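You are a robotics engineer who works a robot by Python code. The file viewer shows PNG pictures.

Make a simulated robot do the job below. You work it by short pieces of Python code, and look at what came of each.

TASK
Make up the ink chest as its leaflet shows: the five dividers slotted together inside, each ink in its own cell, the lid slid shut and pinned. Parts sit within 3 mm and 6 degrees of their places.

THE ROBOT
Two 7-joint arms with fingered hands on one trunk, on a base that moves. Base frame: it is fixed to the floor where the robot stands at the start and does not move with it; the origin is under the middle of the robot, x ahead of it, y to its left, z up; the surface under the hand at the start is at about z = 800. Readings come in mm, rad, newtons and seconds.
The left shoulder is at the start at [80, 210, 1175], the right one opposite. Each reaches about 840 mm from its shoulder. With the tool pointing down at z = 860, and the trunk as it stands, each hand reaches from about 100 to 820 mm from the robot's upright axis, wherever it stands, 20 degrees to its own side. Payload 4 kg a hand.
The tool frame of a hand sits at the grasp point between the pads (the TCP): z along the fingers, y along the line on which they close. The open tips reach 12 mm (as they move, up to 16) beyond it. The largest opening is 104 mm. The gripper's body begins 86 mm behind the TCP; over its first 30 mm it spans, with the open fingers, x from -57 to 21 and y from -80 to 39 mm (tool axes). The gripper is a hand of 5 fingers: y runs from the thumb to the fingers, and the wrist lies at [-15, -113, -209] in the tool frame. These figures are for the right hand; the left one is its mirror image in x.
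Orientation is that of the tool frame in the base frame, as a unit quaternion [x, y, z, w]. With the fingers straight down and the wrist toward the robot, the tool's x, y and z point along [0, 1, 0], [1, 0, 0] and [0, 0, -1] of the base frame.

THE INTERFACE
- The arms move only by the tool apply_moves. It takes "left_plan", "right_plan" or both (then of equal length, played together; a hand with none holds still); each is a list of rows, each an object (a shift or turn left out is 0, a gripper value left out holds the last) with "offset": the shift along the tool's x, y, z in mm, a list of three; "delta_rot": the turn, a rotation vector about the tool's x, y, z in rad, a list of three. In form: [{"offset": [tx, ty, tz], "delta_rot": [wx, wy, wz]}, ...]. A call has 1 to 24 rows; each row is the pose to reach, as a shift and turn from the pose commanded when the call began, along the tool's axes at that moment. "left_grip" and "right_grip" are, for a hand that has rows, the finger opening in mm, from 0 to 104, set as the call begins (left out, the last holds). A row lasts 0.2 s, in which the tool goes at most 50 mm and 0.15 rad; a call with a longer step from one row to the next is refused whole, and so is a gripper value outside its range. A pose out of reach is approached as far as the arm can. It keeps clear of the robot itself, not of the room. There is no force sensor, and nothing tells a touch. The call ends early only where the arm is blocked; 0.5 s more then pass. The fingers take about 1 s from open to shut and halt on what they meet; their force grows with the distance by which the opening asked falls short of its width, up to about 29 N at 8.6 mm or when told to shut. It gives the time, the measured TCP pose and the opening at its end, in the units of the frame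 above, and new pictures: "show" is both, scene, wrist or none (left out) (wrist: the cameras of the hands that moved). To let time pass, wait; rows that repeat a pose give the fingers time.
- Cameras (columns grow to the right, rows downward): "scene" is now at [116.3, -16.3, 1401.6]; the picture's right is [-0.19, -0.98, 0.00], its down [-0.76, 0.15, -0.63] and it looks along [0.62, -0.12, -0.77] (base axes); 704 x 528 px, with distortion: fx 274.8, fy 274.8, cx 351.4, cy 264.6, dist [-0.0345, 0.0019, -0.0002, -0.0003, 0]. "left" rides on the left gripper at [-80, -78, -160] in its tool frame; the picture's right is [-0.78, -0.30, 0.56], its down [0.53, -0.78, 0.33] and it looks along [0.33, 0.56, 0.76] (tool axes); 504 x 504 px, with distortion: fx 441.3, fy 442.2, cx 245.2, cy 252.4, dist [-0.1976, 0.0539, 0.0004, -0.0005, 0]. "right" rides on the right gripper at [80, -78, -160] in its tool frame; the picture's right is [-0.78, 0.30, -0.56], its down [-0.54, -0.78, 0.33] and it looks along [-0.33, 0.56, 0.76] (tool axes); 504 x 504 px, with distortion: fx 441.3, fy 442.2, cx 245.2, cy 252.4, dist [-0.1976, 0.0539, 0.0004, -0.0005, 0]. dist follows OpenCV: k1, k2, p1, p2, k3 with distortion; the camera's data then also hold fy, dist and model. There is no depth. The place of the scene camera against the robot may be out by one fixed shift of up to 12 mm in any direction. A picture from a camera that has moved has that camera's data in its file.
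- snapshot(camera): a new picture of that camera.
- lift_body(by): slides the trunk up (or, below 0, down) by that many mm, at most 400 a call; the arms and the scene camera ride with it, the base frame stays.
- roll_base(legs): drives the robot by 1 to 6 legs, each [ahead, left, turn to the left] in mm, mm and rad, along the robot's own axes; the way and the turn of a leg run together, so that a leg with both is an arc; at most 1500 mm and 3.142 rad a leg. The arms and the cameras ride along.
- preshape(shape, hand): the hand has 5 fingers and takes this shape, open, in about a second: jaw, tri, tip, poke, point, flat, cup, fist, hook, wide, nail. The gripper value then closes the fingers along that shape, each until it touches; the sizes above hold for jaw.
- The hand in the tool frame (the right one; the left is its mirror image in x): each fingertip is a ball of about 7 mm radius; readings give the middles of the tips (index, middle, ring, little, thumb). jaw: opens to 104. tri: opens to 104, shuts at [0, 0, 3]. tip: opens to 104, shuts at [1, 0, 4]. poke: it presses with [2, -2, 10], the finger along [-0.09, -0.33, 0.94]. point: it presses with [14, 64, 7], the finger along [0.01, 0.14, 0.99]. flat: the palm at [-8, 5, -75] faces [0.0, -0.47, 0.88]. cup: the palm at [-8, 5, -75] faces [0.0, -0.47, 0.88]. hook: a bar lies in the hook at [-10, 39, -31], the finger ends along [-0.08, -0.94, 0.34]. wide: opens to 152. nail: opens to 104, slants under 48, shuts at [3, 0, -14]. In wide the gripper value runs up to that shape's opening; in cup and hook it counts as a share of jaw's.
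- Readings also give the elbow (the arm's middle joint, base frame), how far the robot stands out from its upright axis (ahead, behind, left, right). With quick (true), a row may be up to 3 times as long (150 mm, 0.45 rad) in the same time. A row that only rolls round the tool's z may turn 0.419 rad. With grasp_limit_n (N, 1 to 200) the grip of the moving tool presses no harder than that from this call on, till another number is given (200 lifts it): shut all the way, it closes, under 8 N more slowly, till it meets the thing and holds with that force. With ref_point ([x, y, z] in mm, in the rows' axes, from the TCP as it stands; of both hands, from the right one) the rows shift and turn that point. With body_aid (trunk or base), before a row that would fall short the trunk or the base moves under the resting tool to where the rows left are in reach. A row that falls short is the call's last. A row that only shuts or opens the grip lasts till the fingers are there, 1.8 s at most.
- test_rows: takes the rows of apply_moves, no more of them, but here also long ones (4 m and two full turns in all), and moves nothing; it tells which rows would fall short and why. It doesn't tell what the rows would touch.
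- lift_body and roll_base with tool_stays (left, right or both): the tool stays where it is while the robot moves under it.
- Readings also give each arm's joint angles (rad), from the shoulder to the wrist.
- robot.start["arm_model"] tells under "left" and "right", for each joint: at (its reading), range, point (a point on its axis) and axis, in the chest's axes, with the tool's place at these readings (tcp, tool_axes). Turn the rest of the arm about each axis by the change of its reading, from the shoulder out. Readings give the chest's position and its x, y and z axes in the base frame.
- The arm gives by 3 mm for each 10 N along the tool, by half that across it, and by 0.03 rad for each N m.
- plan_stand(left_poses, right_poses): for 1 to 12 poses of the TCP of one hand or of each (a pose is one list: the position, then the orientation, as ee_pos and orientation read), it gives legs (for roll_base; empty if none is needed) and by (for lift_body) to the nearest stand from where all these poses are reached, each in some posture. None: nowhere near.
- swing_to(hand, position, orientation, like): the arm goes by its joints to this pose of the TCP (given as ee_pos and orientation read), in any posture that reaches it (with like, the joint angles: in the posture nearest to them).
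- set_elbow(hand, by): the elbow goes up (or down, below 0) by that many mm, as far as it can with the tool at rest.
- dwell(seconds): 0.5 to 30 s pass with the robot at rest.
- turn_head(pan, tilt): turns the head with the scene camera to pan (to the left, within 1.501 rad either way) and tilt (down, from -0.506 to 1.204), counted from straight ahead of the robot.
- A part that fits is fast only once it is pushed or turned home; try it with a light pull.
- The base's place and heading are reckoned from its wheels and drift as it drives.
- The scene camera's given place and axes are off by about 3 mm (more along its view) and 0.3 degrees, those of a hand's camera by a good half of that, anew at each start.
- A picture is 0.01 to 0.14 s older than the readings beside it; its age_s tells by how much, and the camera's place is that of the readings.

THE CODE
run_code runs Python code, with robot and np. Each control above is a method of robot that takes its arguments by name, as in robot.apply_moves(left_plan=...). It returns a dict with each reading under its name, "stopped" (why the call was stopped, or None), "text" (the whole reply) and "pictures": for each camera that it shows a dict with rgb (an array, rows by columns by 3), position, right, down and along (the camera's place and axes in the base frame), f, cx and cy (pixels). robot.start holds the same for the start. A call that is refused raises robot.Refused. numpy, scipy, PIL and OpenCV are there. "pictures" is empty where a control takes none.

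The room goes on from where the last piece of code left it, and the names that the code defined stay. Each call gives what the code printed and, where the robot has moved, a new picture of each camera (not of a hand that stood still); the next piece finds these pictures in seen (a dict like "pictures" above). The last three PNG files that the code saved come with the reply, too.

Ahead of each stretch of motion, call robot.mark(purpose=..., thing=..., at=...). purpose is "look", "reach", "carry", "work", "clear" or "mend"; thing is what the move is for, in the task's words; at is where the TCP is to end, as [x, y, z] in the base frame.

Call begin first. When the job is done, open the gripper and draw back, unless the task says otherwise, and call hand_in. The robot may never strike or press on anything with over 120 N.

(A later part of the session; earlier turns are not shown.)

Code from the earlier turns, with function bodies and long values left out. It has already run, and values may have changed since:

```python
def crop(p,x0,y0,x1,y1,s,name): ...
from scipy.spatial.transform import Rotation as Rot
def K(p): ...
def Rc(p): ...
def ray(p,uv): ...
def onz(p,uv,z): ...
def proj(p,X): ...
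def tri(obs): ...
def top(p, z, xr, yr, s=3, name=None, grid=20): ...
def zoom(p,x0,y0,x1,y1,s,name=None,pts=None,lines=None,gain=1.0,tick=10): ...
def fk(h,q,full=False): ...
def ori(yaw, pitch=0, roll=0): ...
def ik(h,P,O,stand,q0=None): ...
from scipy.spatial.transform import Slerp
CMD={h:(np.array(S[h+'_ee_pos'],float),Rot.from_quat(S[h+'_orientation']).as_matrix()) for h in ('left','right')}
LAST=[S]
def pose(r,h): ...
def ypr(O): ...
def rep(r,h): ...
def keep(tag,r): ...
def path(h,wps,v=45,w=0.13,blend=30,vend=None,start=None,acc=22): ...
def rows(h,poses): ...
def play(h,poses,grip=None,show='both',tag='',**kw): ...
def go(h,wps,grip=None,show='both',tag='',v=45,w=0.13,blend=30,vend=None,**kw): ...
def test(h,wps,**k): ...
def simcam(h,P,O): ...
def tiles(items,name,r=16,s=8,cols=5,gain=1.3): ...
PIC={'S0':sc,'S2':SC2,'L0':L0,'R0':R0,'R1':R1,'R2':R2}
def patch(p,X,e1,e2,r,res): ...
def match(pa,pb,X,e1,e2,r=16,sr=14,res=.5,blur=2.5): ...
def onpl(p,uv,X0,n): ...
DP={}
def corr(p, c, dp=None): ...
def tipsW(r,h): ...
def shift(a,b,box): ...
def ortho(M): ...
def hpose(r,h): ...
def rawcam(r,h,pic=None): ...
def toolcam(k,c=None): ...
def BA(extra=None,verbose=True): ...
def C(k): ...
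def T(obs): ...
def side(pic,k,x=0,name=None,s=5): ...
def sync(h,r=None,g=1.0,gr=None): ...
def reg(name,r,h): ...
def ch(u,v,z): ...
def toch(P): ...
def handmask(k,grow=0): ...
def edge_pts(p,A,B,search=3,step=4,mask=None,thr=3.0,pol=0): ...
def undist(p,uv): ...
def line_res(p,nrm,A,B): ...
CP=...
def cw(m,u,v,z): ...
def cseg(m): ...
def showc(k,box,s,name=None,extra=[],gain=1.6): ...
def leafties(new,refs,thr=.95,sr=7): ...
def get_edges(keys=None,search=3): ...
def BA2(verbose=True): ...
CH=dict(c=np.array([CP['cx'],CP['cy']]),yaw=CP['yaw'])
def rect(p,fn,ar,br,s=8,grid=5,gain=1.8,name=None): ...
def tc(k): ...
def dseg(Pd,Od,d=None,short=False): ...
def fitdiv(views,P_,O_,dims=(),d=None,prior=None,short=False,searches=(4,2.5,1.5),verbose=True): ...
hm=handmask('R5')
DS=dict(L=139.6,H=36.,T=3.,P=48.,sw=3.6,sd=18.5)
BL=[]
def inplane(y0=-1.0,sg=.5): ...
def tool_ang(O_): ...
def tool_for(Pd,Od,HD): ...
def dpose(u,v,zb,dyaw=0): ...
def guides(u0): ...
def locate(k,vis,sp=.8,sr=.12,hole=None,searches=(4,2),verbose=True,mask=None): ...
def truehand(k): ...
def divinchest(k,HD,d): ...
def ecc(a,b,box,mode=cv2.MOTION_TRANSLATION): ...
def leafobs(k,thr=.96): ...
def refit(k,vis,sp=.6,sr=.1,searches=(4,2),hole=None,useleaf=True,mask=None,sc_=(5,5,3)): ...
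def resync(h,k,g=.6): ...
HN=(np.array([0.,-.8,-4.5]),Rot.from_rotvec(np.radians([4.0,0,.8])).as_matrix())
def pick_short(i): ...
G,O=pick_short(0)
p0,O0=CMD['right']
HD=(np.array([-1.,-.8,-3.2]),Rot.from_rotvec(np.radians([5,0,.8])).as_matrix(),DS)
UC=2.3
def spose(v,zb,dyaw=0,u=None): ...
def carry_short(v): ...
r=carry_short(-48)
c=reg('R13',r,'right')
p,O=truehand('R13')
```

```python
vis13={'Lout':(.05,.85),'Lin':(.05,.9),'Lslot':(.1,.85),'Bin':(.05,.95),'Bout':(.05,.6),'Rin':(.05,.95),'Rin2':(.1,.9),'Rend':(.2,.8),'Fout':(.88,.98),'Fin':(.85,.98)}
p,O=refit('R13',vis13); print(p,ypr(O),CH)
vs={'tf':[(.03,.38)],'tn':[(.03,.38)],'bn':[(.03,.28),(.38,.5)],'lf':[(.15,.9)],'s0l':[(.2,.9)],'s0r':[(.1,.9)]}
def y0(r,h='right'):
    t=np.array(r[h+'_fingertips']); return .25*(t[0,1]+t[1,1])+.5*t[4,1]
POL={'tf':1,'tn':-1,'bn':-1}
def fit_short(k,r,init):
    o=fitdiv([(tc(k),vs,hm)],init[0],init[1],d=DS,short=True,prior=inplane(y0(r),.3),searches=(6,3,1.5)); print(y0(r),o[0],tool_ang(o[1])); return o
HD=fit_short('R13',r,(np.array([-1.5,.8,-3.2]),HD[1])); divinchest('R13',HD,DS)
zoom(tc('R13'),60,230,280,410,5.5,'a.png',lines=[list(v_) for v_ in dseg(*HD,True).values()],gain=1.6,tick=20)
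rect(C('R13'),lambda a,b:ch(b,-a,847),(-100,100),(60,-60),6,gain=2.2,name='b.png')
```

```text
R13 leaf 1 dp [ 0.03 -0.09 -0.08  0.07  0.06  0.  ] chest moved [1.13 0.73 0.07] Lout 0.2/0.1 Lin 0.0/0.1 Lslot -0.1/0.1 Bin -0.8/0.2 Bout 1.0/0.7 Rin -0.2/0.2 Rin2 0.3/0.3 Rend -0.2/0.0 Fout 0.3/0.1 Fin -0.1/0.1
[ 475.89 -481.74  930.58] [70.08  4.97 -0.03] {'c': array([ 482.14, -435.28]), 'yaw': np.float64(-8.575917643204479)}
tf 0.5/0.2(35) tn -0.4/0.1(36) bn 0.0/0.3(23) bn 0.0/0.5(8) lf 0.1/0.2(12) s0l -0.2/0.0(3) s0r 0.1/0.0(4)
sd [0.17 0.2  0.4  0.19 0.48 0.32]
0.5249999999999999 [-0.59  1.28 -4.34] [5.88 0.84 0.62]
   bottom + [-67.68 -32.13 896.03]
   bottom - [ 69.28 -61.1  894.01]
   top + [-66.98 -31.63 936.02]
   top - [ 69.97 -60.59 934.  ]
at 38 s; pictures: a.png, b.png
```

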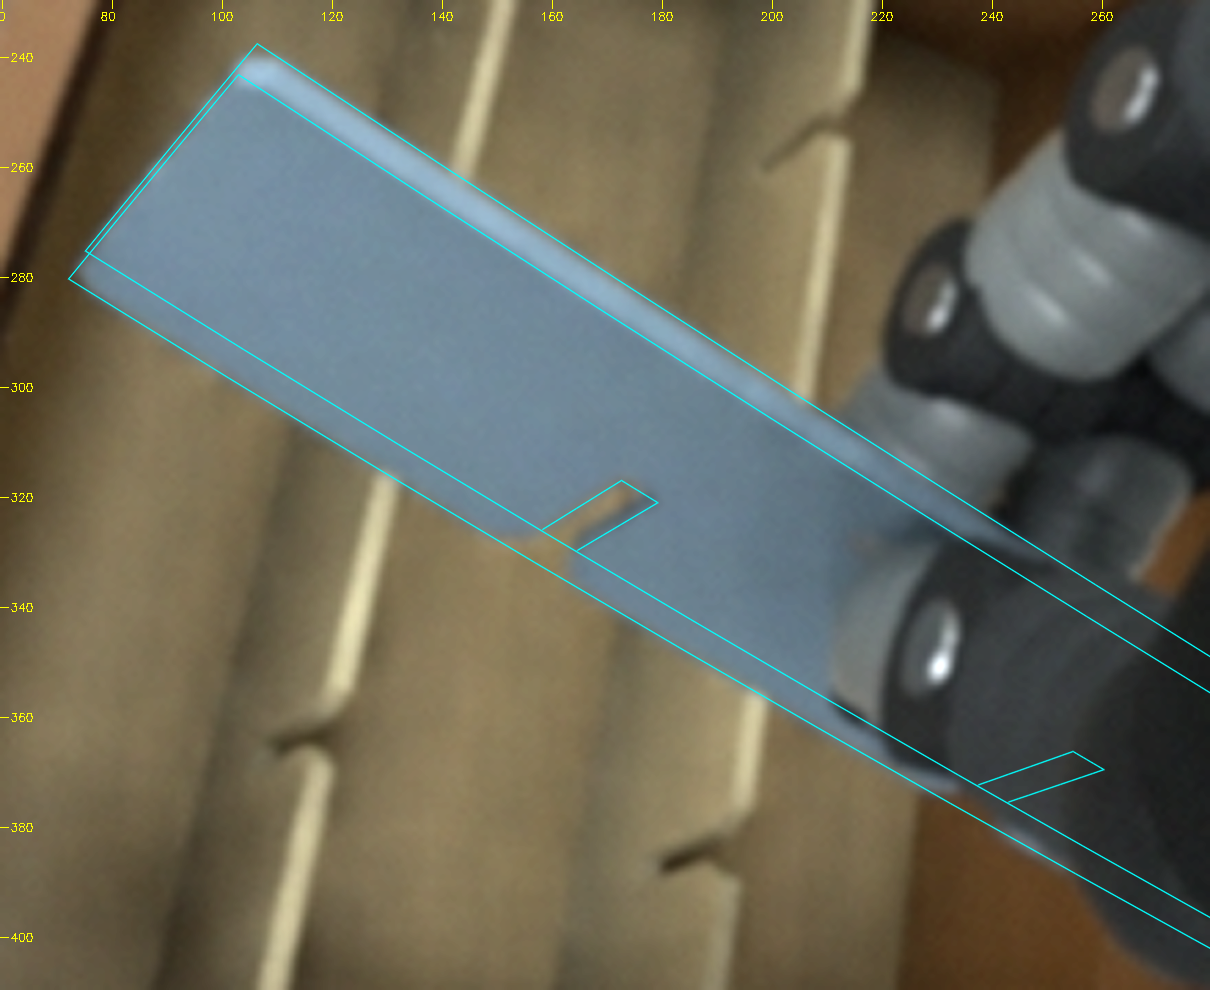

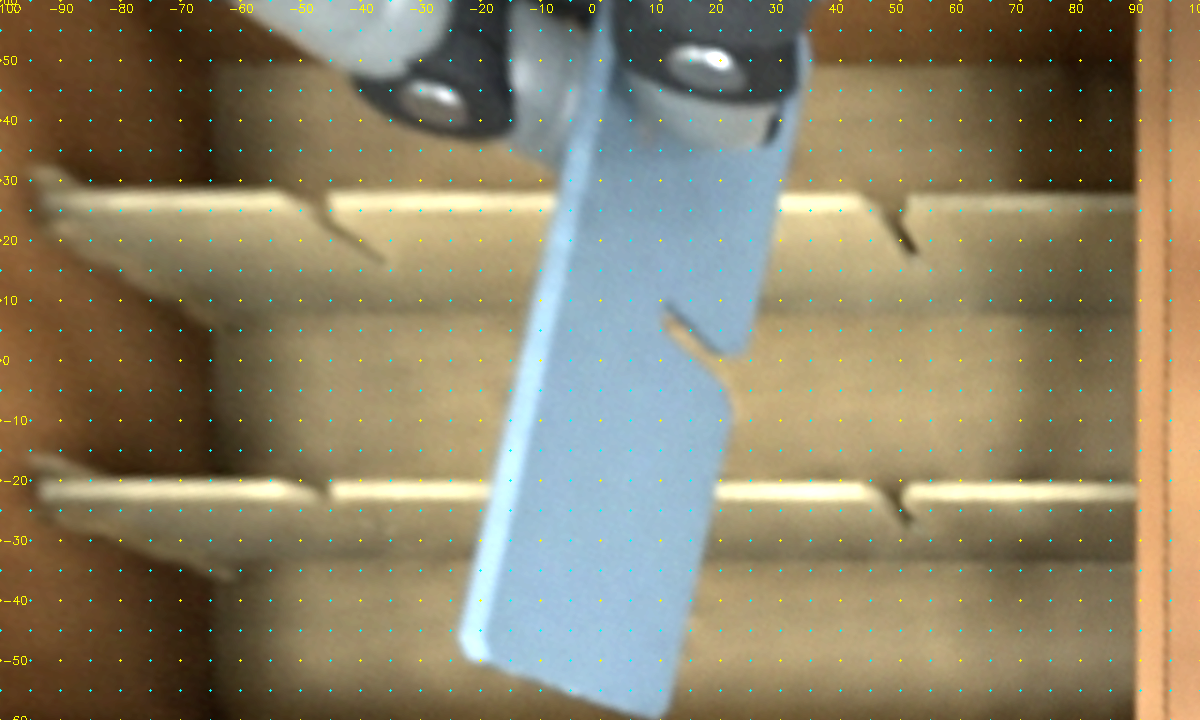

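```python
UC=2.4
def put_short(v,k):
    resync('right',k,.7)
    robot.mark(purpose='work',thing='short divider',at=spose(v,806)[0].tolist())
    return go('right',[spose(v,880,-12),spose(v,869,-12)+(14,),spose(v,852,0)+(8,),spose(v,838)+(6,),spose(v,805.5)+(10,)],tag='put',blend=[4,4,2,2],w=.09,vend=4)
HD=(np.array([-.6,1.2,-4.3]),Rot.from_rotvec(np.radians([5.8,.5,.75])).as_matrix(),DS)
r=put_short(-48,'R13')
c=reg('R14',r,'right'); PIC['S14']=r['pictures']['scene']; print(r['right_fingertips'])
vis14={'Lout':(.05,.85),'Lin':(.05,.9),'Lslot':(.1,.85),'Bin':(.05,.95),'Rin':(.05,.95)}
def check_short(k,r,vis):
    p,O=refit(k,vis)
    o=fitdiv([(tc(k),{'tf':[(.06,.38)],'tn':[(.06,.38)],'bn':[(.06,.25)]},hm)],HD[0],HD[1],d=DS,short=True,prior=lambda P_,O_,d:inplane(y0(r),.3)(P_,O_,d)+list((tool_ang(O_)-tool_ang(HD[1]))/1.)+[(P_[0]-HD[0][0])/.3],searches=(3,1.5),verbose=False); print(o[0],tool_ang(o[1])); divinchest(k,o,DS)
    showc(k,(0,0,480,504),2.5,'a.png',extra=[([p+O@a for a in v_],(0,255,0)) for n,v_ in dseg(*o,True).items() if n in('tn','bn')],gain=2)
check_short('R14',r,vis14)
```

```text
t=40.6 right pos [ 475.5 -485.7  841.4] ypr [82.09  6.   -0.39] err [-1.2  -1.92  0.3 ] gap 0.3 stopped None
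[[8.0, 6.5, 5.2], [-8.2, 6.2, 3.6], [-25.2, -5.3, -65.4], [-36.7, -5.2, -70.8], [1.1, -5.3, 1.8]]
R14 leaf 0 dp [ 0.   -0.03  0.05  0.01 -0.05  0.03] chest moved [-0.72 -3.93 -0.38] Lout 0.1/0.3 Lin 0.0/0.2 Lslot -0.1/0.2 Bin 0.0/0.1 Rin 0.4/1.3
[-0.6   1.23 -4.25] [4.93 0.36 1.41]
   bottom + [-68.29 -44.76 805.8 ]
   bottom - [ 71.71 -45.71 805.51]
   top + [-68.21 -45.53 845.79]
   top - [ 71.79 -46.48 845.5 ]
at 41 s; pictures: scene, right, a.png
```

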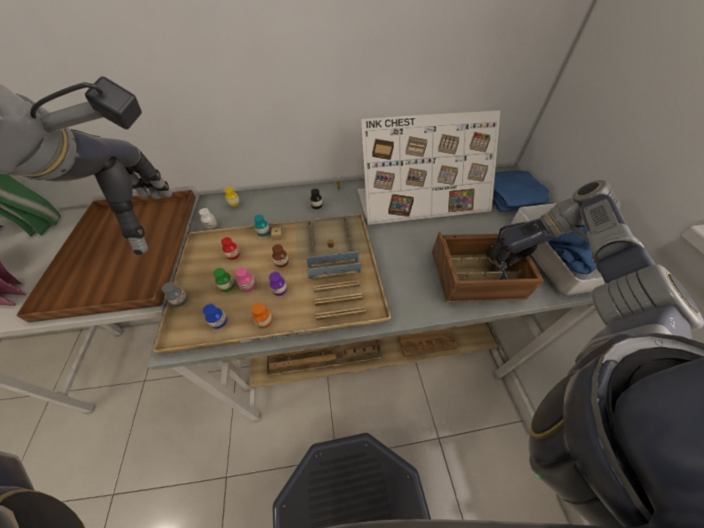

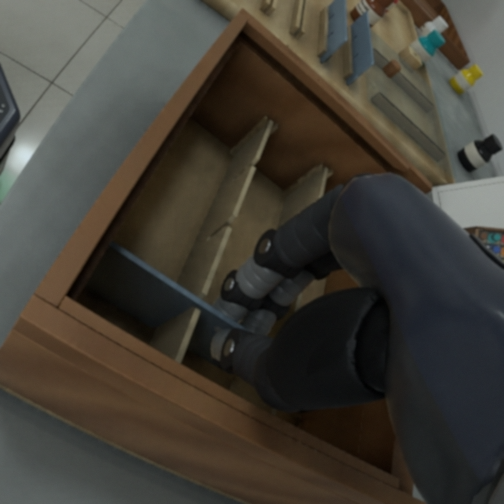

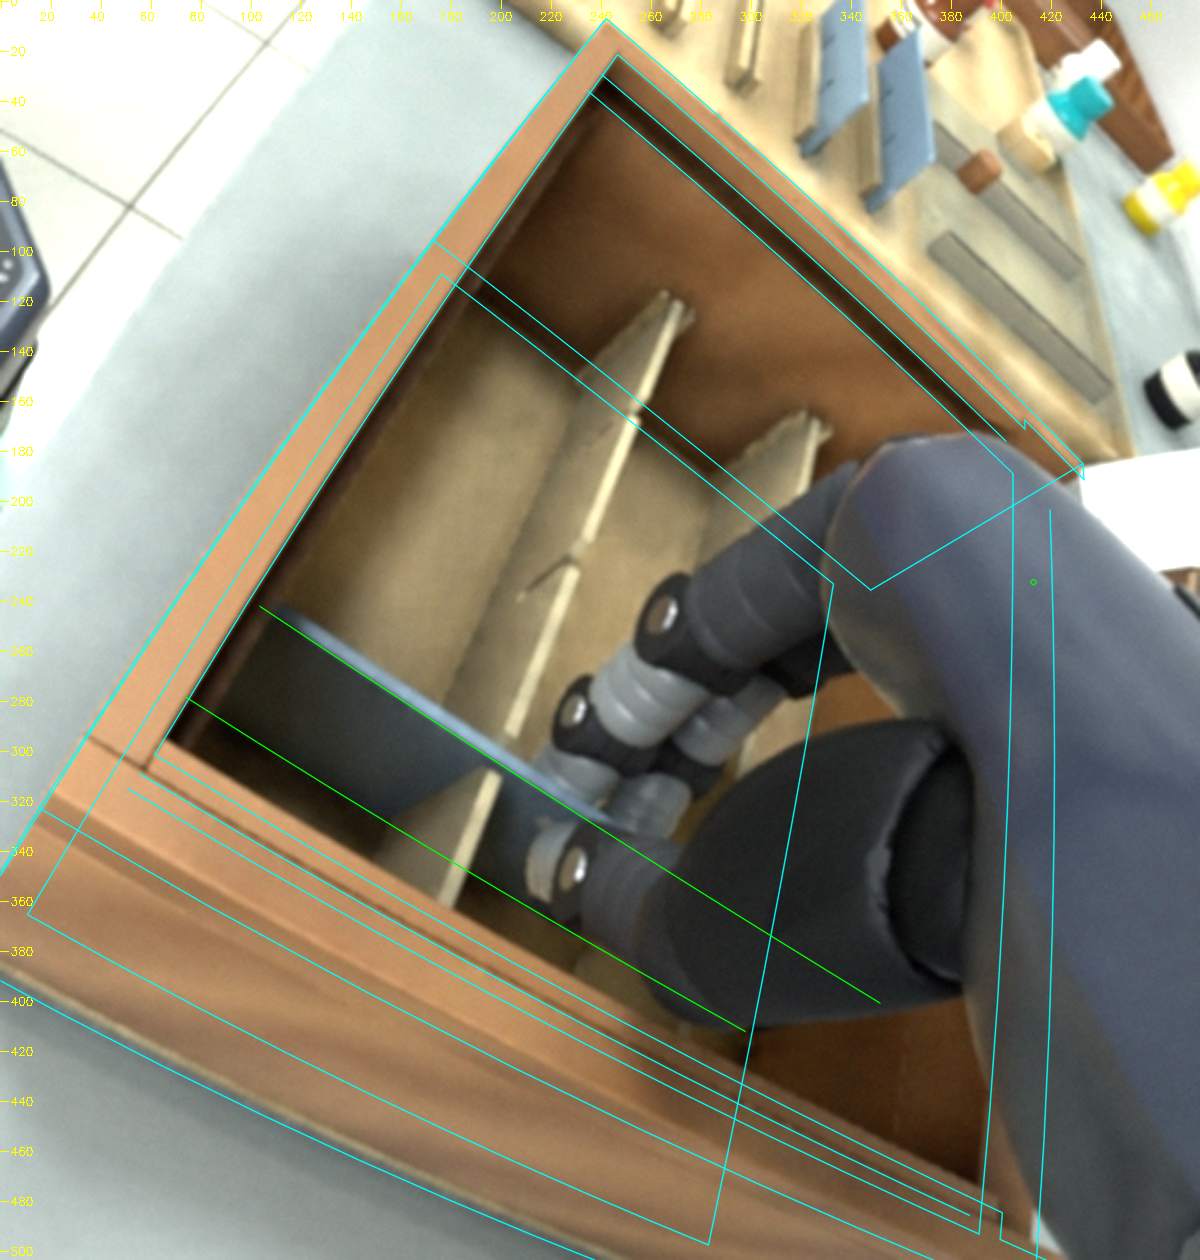

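```python
CP['cy']+=2.0; CP['cx']+=.3
p,O=refit('R14',{'Lout':(.05,.85),'Bin':(.05,.95),'Rin':(.05,.95),'Bout':(.05,.9)},searches=(3,2)); divinchest('R14',HD,DS); print(CH)
def release_and_pick(i,name):
    G,O=pick_short(i); p0,O0=CMD['right']
    robot.mark(purpose='clear',thing='short divider',at=(p0+[0,0,75]).tolist())
    play('right',[(p0,O0)],grip=9,show=None)
    robot.mark(purpose='reach',thing=name,at=G.tolist())
    sl=Slerp([0,1],Rot.from_matrix([O0,O])); f=lambda t:sl(t).as_matrix()
    return go('right',[(p0+[0,0,30],O0,20),(p0+[2,8,80],O0),(G+[-8,-40,72],f(.93)),(G+[0,0,28],O),(G+[0,0,-.7],O,14)],tag='g',blend=[10,25,30,12],w=.14,grip=9)
sync('right',g=.6,gr=.3)
HN=(np.array([0.,-.3,-4.5]),Rot.from_rotvec(np.radians([4.5,0,.8])).as_matrix())
r=release_and_pick(1,'second short divider')
c=reg('R15',r,'right'); PIC['S15']=r['pictures']['scene']; print(r['right_fingertips'])
top(c,845,(510,620),(-110,30),7,'a.png',grid=10)
zoom(C('S15'),425,215,555,310,9,'b.png',gain=1.7)
```

```text
R14 leaf 0 dp [ 0.3  -0.2  -0.36  0.08  0.02  0.05] chest moved [ 0.12  0.37 -0.03] Lout 0.1/0.3 Bin -0.2/0.1 Rin -0.0/0.2 Bout 0.1/0.2
   bottom + [-68.3  -48.41 806.64]
   bottom - [ 71.7  -47.68 806.18]
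   top + [-68.16 -48.64 846.64]
   top - [ 71.83 -47.9  846.18]
{'c': array([ 481.84, -436.85]), 'yaw': np.float64(-8.982649248959374)}
t=41.6 right pos [ 475.2 -484.9  840.9] ypr [81.97  5.77 -0.29] err [-0.78  0.03 -0.38] gap 9.2 stopped None
t=46.2 right pos [554.9 -57.6 841.4] ypr [-0.89  4.05 -0.13] err [-0.75  1.49  1.86] gap 11.4 stopped None
[[8.5, 10.9, 4.2], [-8.9, 10.9, 3.0], [-25.4, -6.5, -56.5], [-35.5, -7.9, -62.1], [0.1, -12.2, 2.4]]
at 46 s; pictures: scene, right, a.png, b.png
```

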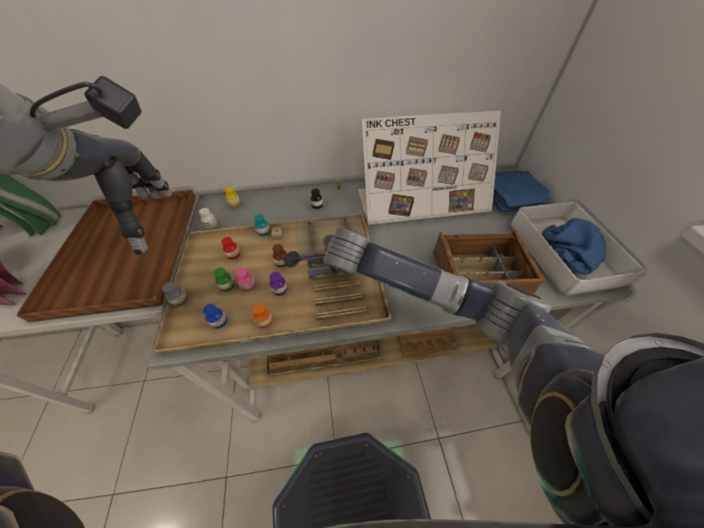

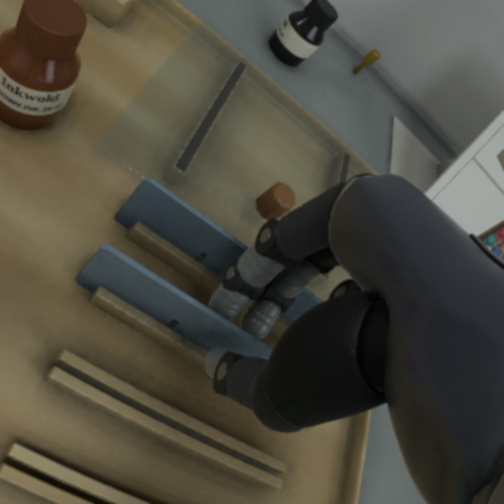

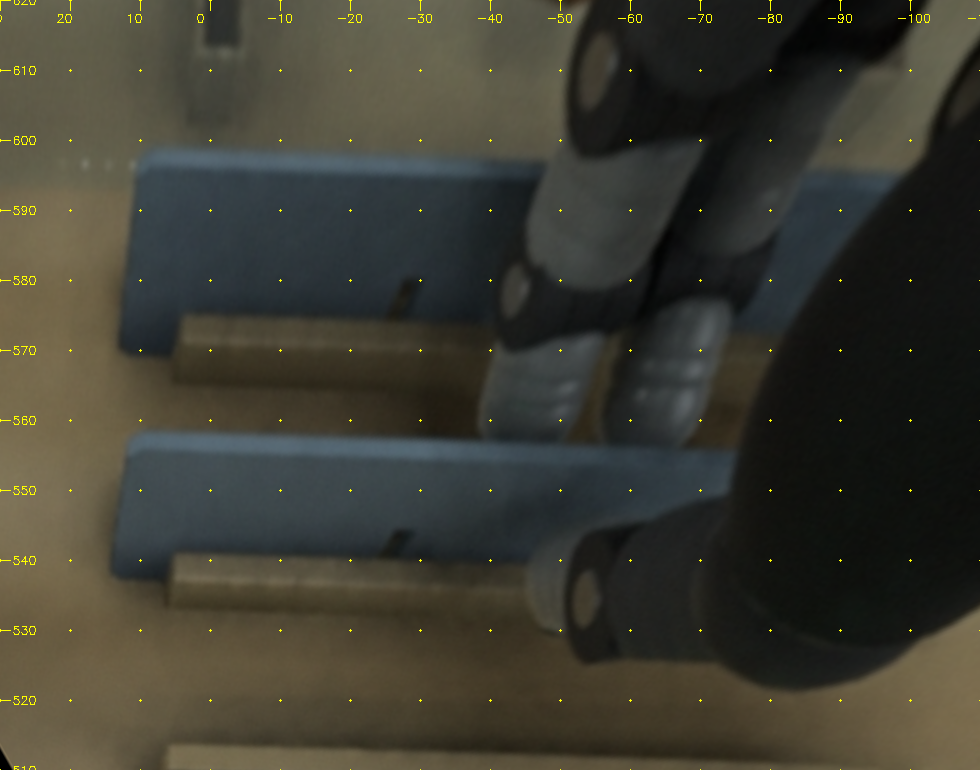

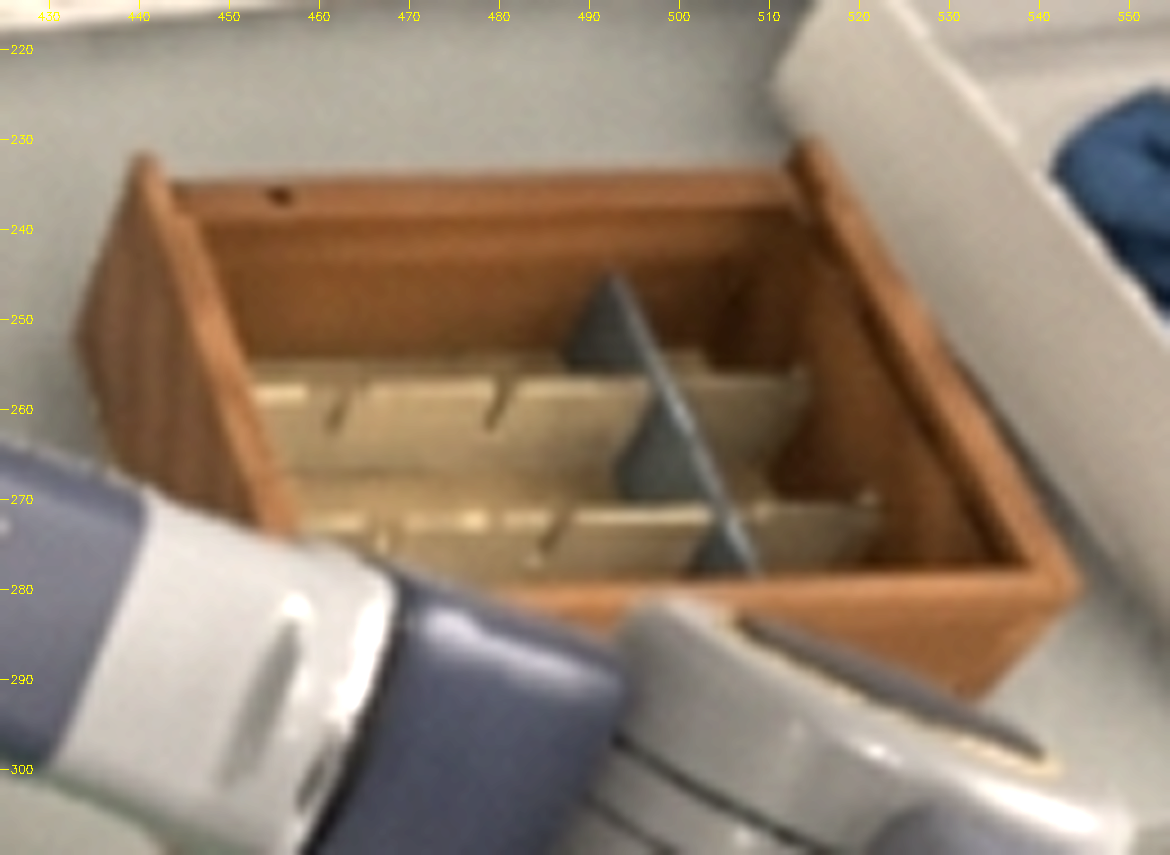

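```python
sync('right',g=.7,gr=.3)
r=play('right',[CMD['right']],grip=0,show=None)
HD=(np.array([-1.,.3,-3.8]),Rot.from_rotvec(np.radians([5.8,.3,.8])).as_matrix(),DS)
r=carry_short(0)
c=reg('R16',r,'right'); PIC['S16']=r['pictures']['scene']; print(r['right_fingertips'])
vis16={'Lout':(.05,.85),'Lin':(.05,.9),'Lslot':(.1,.85),'Bin':(.05,.95),'Bout':(.05,.6),'Rin':(.05,.6),'Fout':(.7,.9),'Fin':(.7,.9)}
p,O=refit('R16',vis16,searches=(3,2)); print(p,ypr(O),CH)
HD=fit_short('R16',r,HD); divinchest('R16',HD,DS)
showc('R16',(0,0,504,504),2.4,'a.png',extra=[([p+O@a for a in v_],(0,255,0)) for v_ in dseg(*HD,True).values()])
rect(C('R16'),lambda a,b:ch(b,-a,847),(-100,100),(60,-60),6,gain=2.2,name='b.png')
```

```text
t=47.5 right pos [554.7 -58.  841.3] ypr [-0.89  4.05 -0.13] err [-0.43  0.05  0.46] gap 0.1 stopped None
t=51.4 right pos [ 482.1 -438.2  930.8] ypr [69.84  5.91 -0.46] err [-1.22 -1.39 -0.38] gap 0.1 stopped None
[[8.5, 4.6, 4.2], [-8.2, 5.2, 3.3], [-25.0, -5.2, -64.6], [-37.4, -5.6, -70.6], [0.5, -6.6, 1.9]]
R16 leaf 0 dp [ 0.    0.02 -0.   -0.    0.03 -0.02] chest moved [-0.31  1.08  0.31] Lout 0.8/1.2 Lin -0.1/0.7 Lslot -0.1/0.2 Bin -0.6/0.2 Bout 0.8/0.9 Fout 0.0/0.1 Fin -0.0/0.1
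[ 482.19 -438.23  930.85] [69.83  5.88 -0.44] {'c': array([ 481.53, -435.78]), 'yaw': np.float64(-8.676457672828475)}
tf 0.3/0.2(36) tn -0.3/0.1(36) bn -0.1/0.6(24) bn -0.3/1.1(7) lf 0.0/0.2(11) s0l -0.2/0.1(3) s0r 0.1/0.1(4)
sd [0.18 0.2  0.42 0.2  0.47 0.34]
-0.8499999999999996 [-0.77  0.02 -5.43] [ 6.12 -0.8  -0.1 ]
   bottom + [-66.14  10.6  894.76]
   bottom - [ 71.02 -17.27 897.78]
   top + [-66.96  10.94 934.75]
   top - [ 70.21 -16.93 937.77]
at 51 s; pictures: scene, right, a.png, b.png
```

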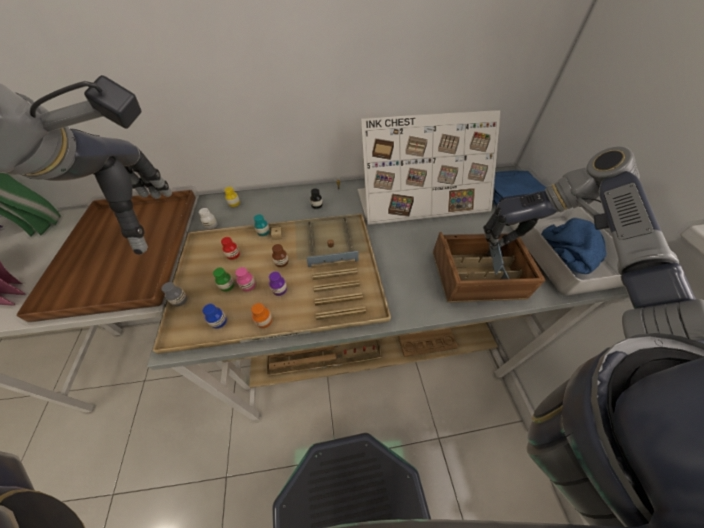

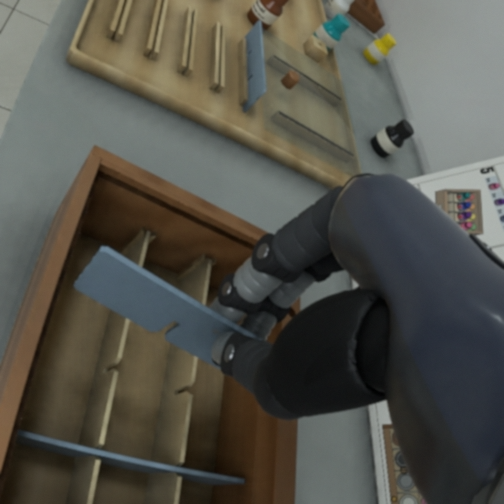

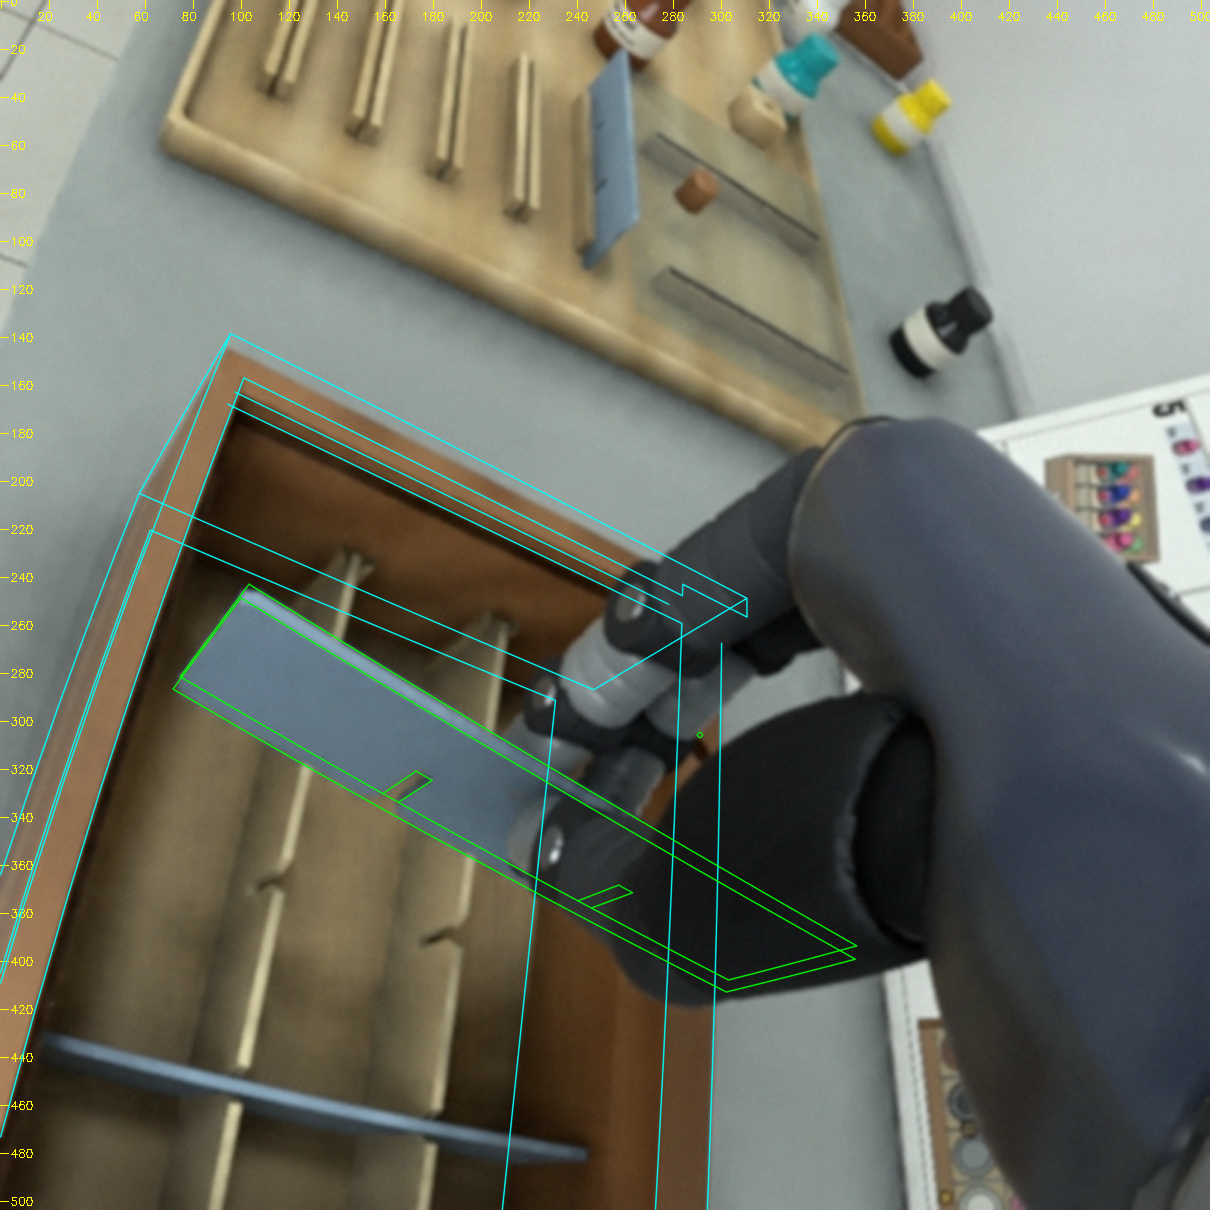

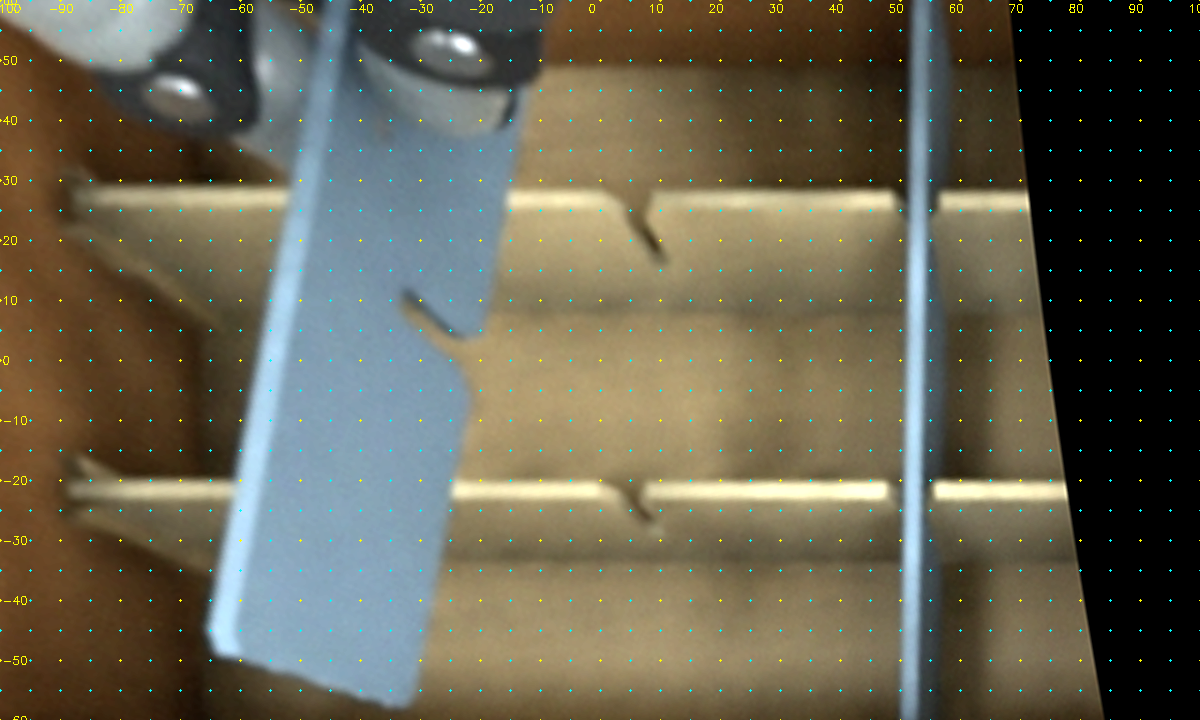

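```python
_cseg=cseg
def cseg(m):
    s=_cseg(m); g=lambda *a:cw(m,*a)
    for nm,u in (('N',-21.6),('F',26.4)):
        for e,d in (('a',-1.5),('b',1.5)): s['d'+nm+e]=(g(u+d,92,847),g(u+d,-92,847))
    for nm,v_ in (('R',-48),('M',0),('L',48)):
        for e,d in (('a',-1.5),('b',1.5)): s['d'+nm+e]=(g(-67,v_+d,847),g(71,v_+d,847))
    return s
CP['cy']-=4.7; CP['cx']-=.5; CP['yaw']-=.2; DP.pop('R16')
vis16={'Lout':(.05,.75),'Lin':(.05,.8),'Lslot':(.1,.75),'Bin':(.05,.8),'Fout':(.7,.9),'Fin':(.7,.9),'dNa':(.55,.7),'dNb':(.55,.7),'dFa':(.55,.7),'dFb':(.55,.7)}
p,O=refit('R16',vis16,searches=(3,2)); print(p,ypr(O),CH); divinchest('R16',HD,DS)
showc('R16',(0,100,404,504),3,'a.png')
rect(C('R16'),lambda a,b:ch(b,-a,847),(-100,100),(60,-60),6,gain=2.2,name='b.png')
```

```text
R16 leaf 0 dp [ 0.02 -0.01 -0.02  0.    0.01 -0.  ] chest moved [-0.14  0.26  0.02] Lout 0.2/0.1 Lin 0.0/0.2 Lslot -0.2/0.1 Bin -0.2/0.1 Fout 0.1/0.1 Fin -0.0/0.1 dNa 0.2/0.0 dNb 0.6/0.2 dFa -0.5/0.4 dFb -0.3/0.2
[ 482.13 -438.2   930.84] [69.82  5.88 -0.42] {'c': array([ 480.9 , -440.21]), 'yaw': np.float64(-8.860191823416702)}
   bottom + [-66.31  14.89 894.78]
   bottom - [ 70.94 -12.53 897.74]
   top + [-67.11  15.22 934.77]
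   top - [ 70.14 -12.2  937.73]
at 51 s; pictures: a.png, b.png
```

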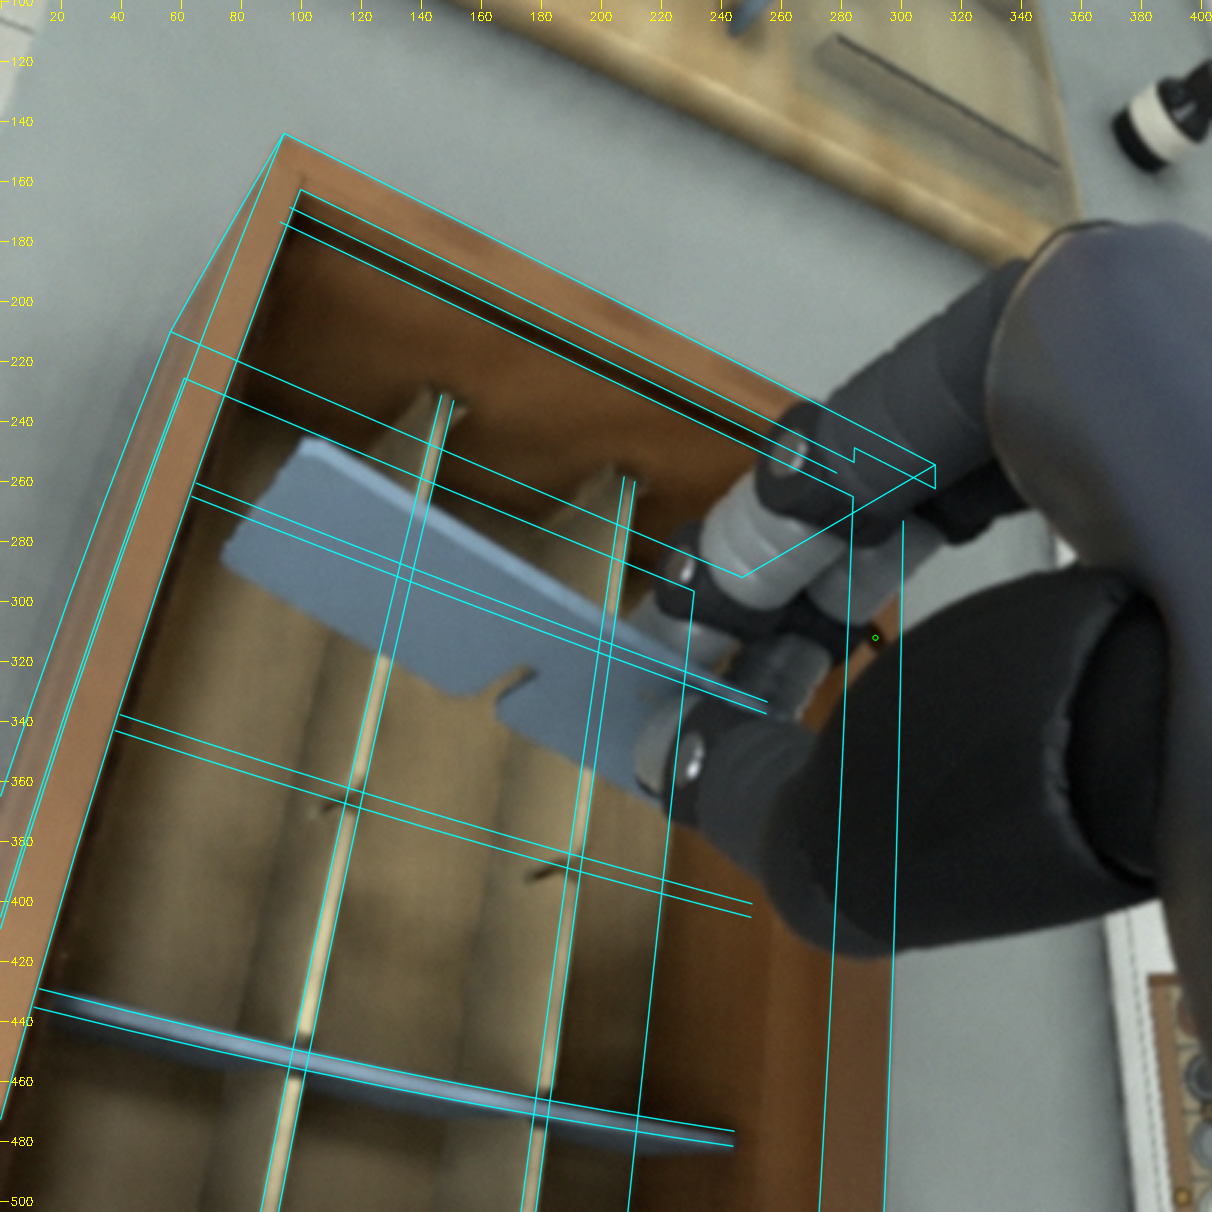

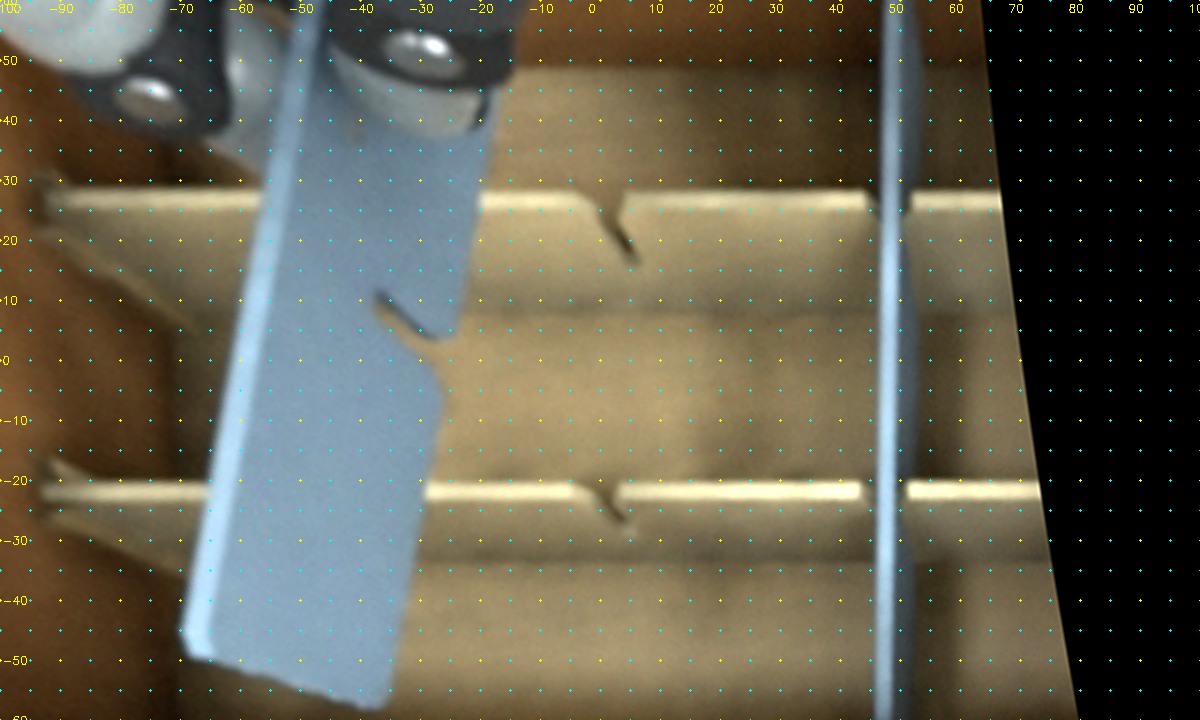

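```python
HD=(np.array([-.8,-.05,-5.2]),Rot.from_rotvec(np.radians([6.1,-.45,0.15+.4])).as_matrix(),DS)
r=put_short(0,'R16')
c=reg('R17',r,'right'); PIC['S17']=r['pictures']['scene']; print(r['right_fingertips'])
check_short('R17',r,{'Lout':(.05,.75),'Lin':(.05,.8),'Lslot':(.1,.75),'Bin':(.05,.9),'Bout':(.05,.8),'dNa':(.03,.2),'dNb':(.03,.2)})
```

```text
t=54.3 right pos [ 483.3 -440.   841.9] ypr [81.71  6.29  0.46] err [ 0.77 -0.13  1.56] gap 0.1 stopped None
[[8.5, 4.6, 4.2], [-8.2, 5.2, 3.3], [-25.0, -5.2, -64.6], [-36.6, -6.5, -70.9], [1.6, -5.6, 2.2]]
R17 leaf 0 dp [-0.47  0.35  0.57 -0.03 -0.08  0.02] chest moved [-0.08  0.14  0.11] Lout 0.0/0.3 Lin -0.0/0.2 Lslot 0.1/0.1 Bin -0.2/0.2 Bout 0.2/0.2 dNa -0.2/0.1 dNb 0.0/0.2
[-0.8   0.57 -5.29] [ 5.8  -0.84  0.62]
   bottom + [-66.7    0.9  805.89]
   bottom - [ 73.3    0.3  806.54]
   top + [-66.88   0.61 845.88]
   top - [ 73.11   0.   846.53]
at 54 s; pictures: scene, right, a.png
```

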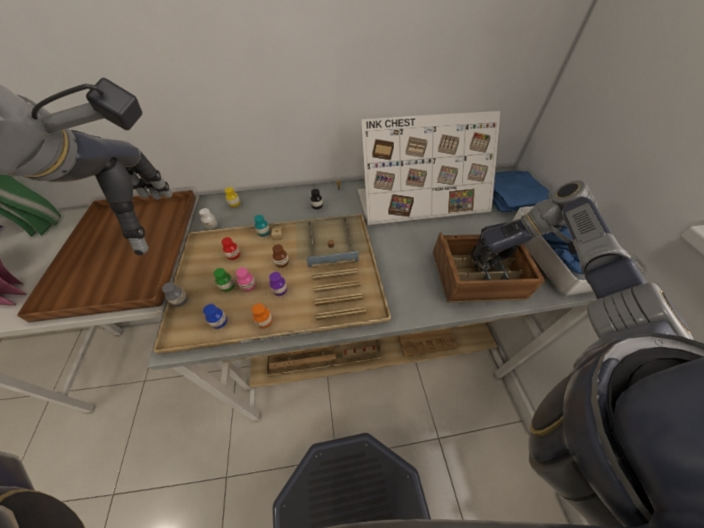

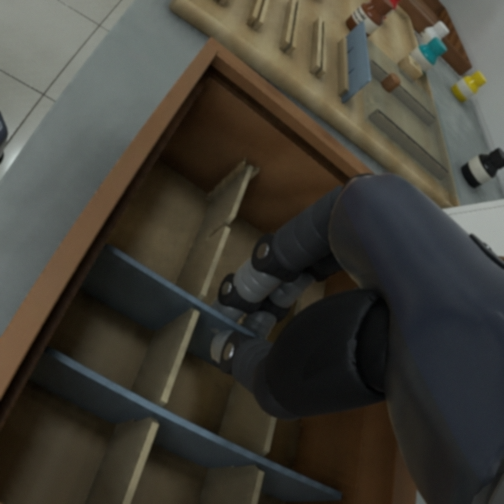

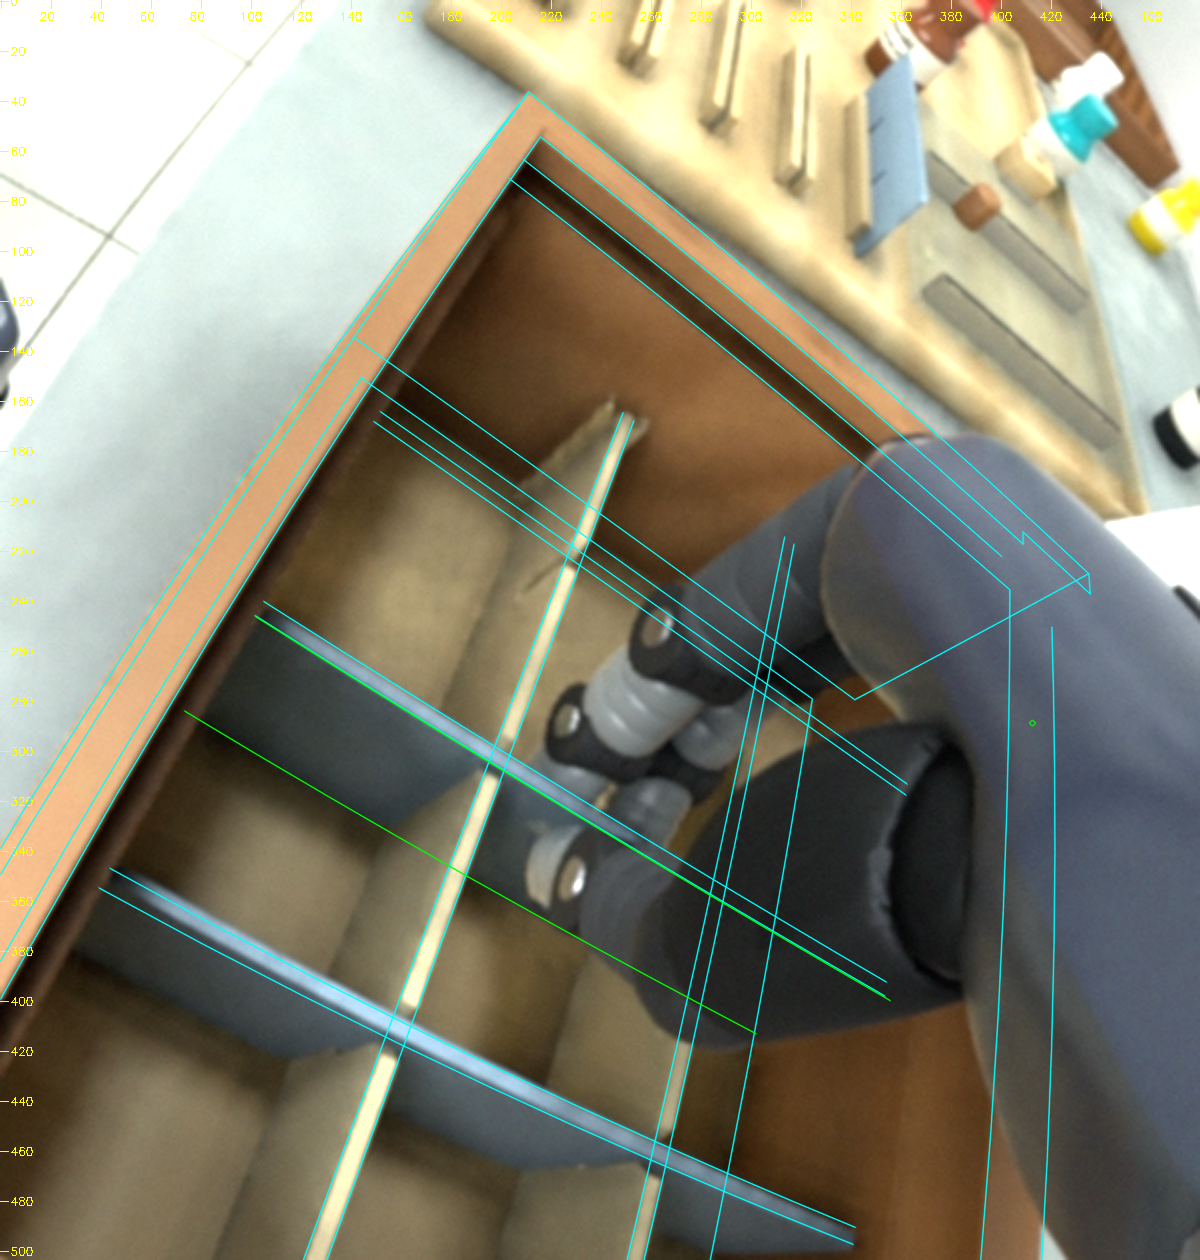

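```python
r=release_and_pick(2,'third short divider')
c=reg('R18',r,'right'); PIC['S18']=r['pictures']['scene']; print(r['right_fingertips'])
top(c,845,(550,660),(-110,30),7,'a.png',grid=10)
```

```text
t=55.6 right pos [ 483.  -441.6  838.8] ypr [81.58  6.28  0.58] err [ 0.47 -1.73 -1.54] gap 8.4 stopped None
t=60.0 right pos [596.6 -60.5 837.7] ypr [-0.89  4.54 -0.13] err [ 0.66  0.07 -1.84] gap 8.3 stopped None
[[9.6, 12.0, 4.4], [-7.8, 11.1, 2.8], [-24.3, -6.9, -56.0], [-36.0, -9.0, -62.2], [0.1, -11.7, 2.8]]
at 60 s; pictures: scene, right, a.png
```

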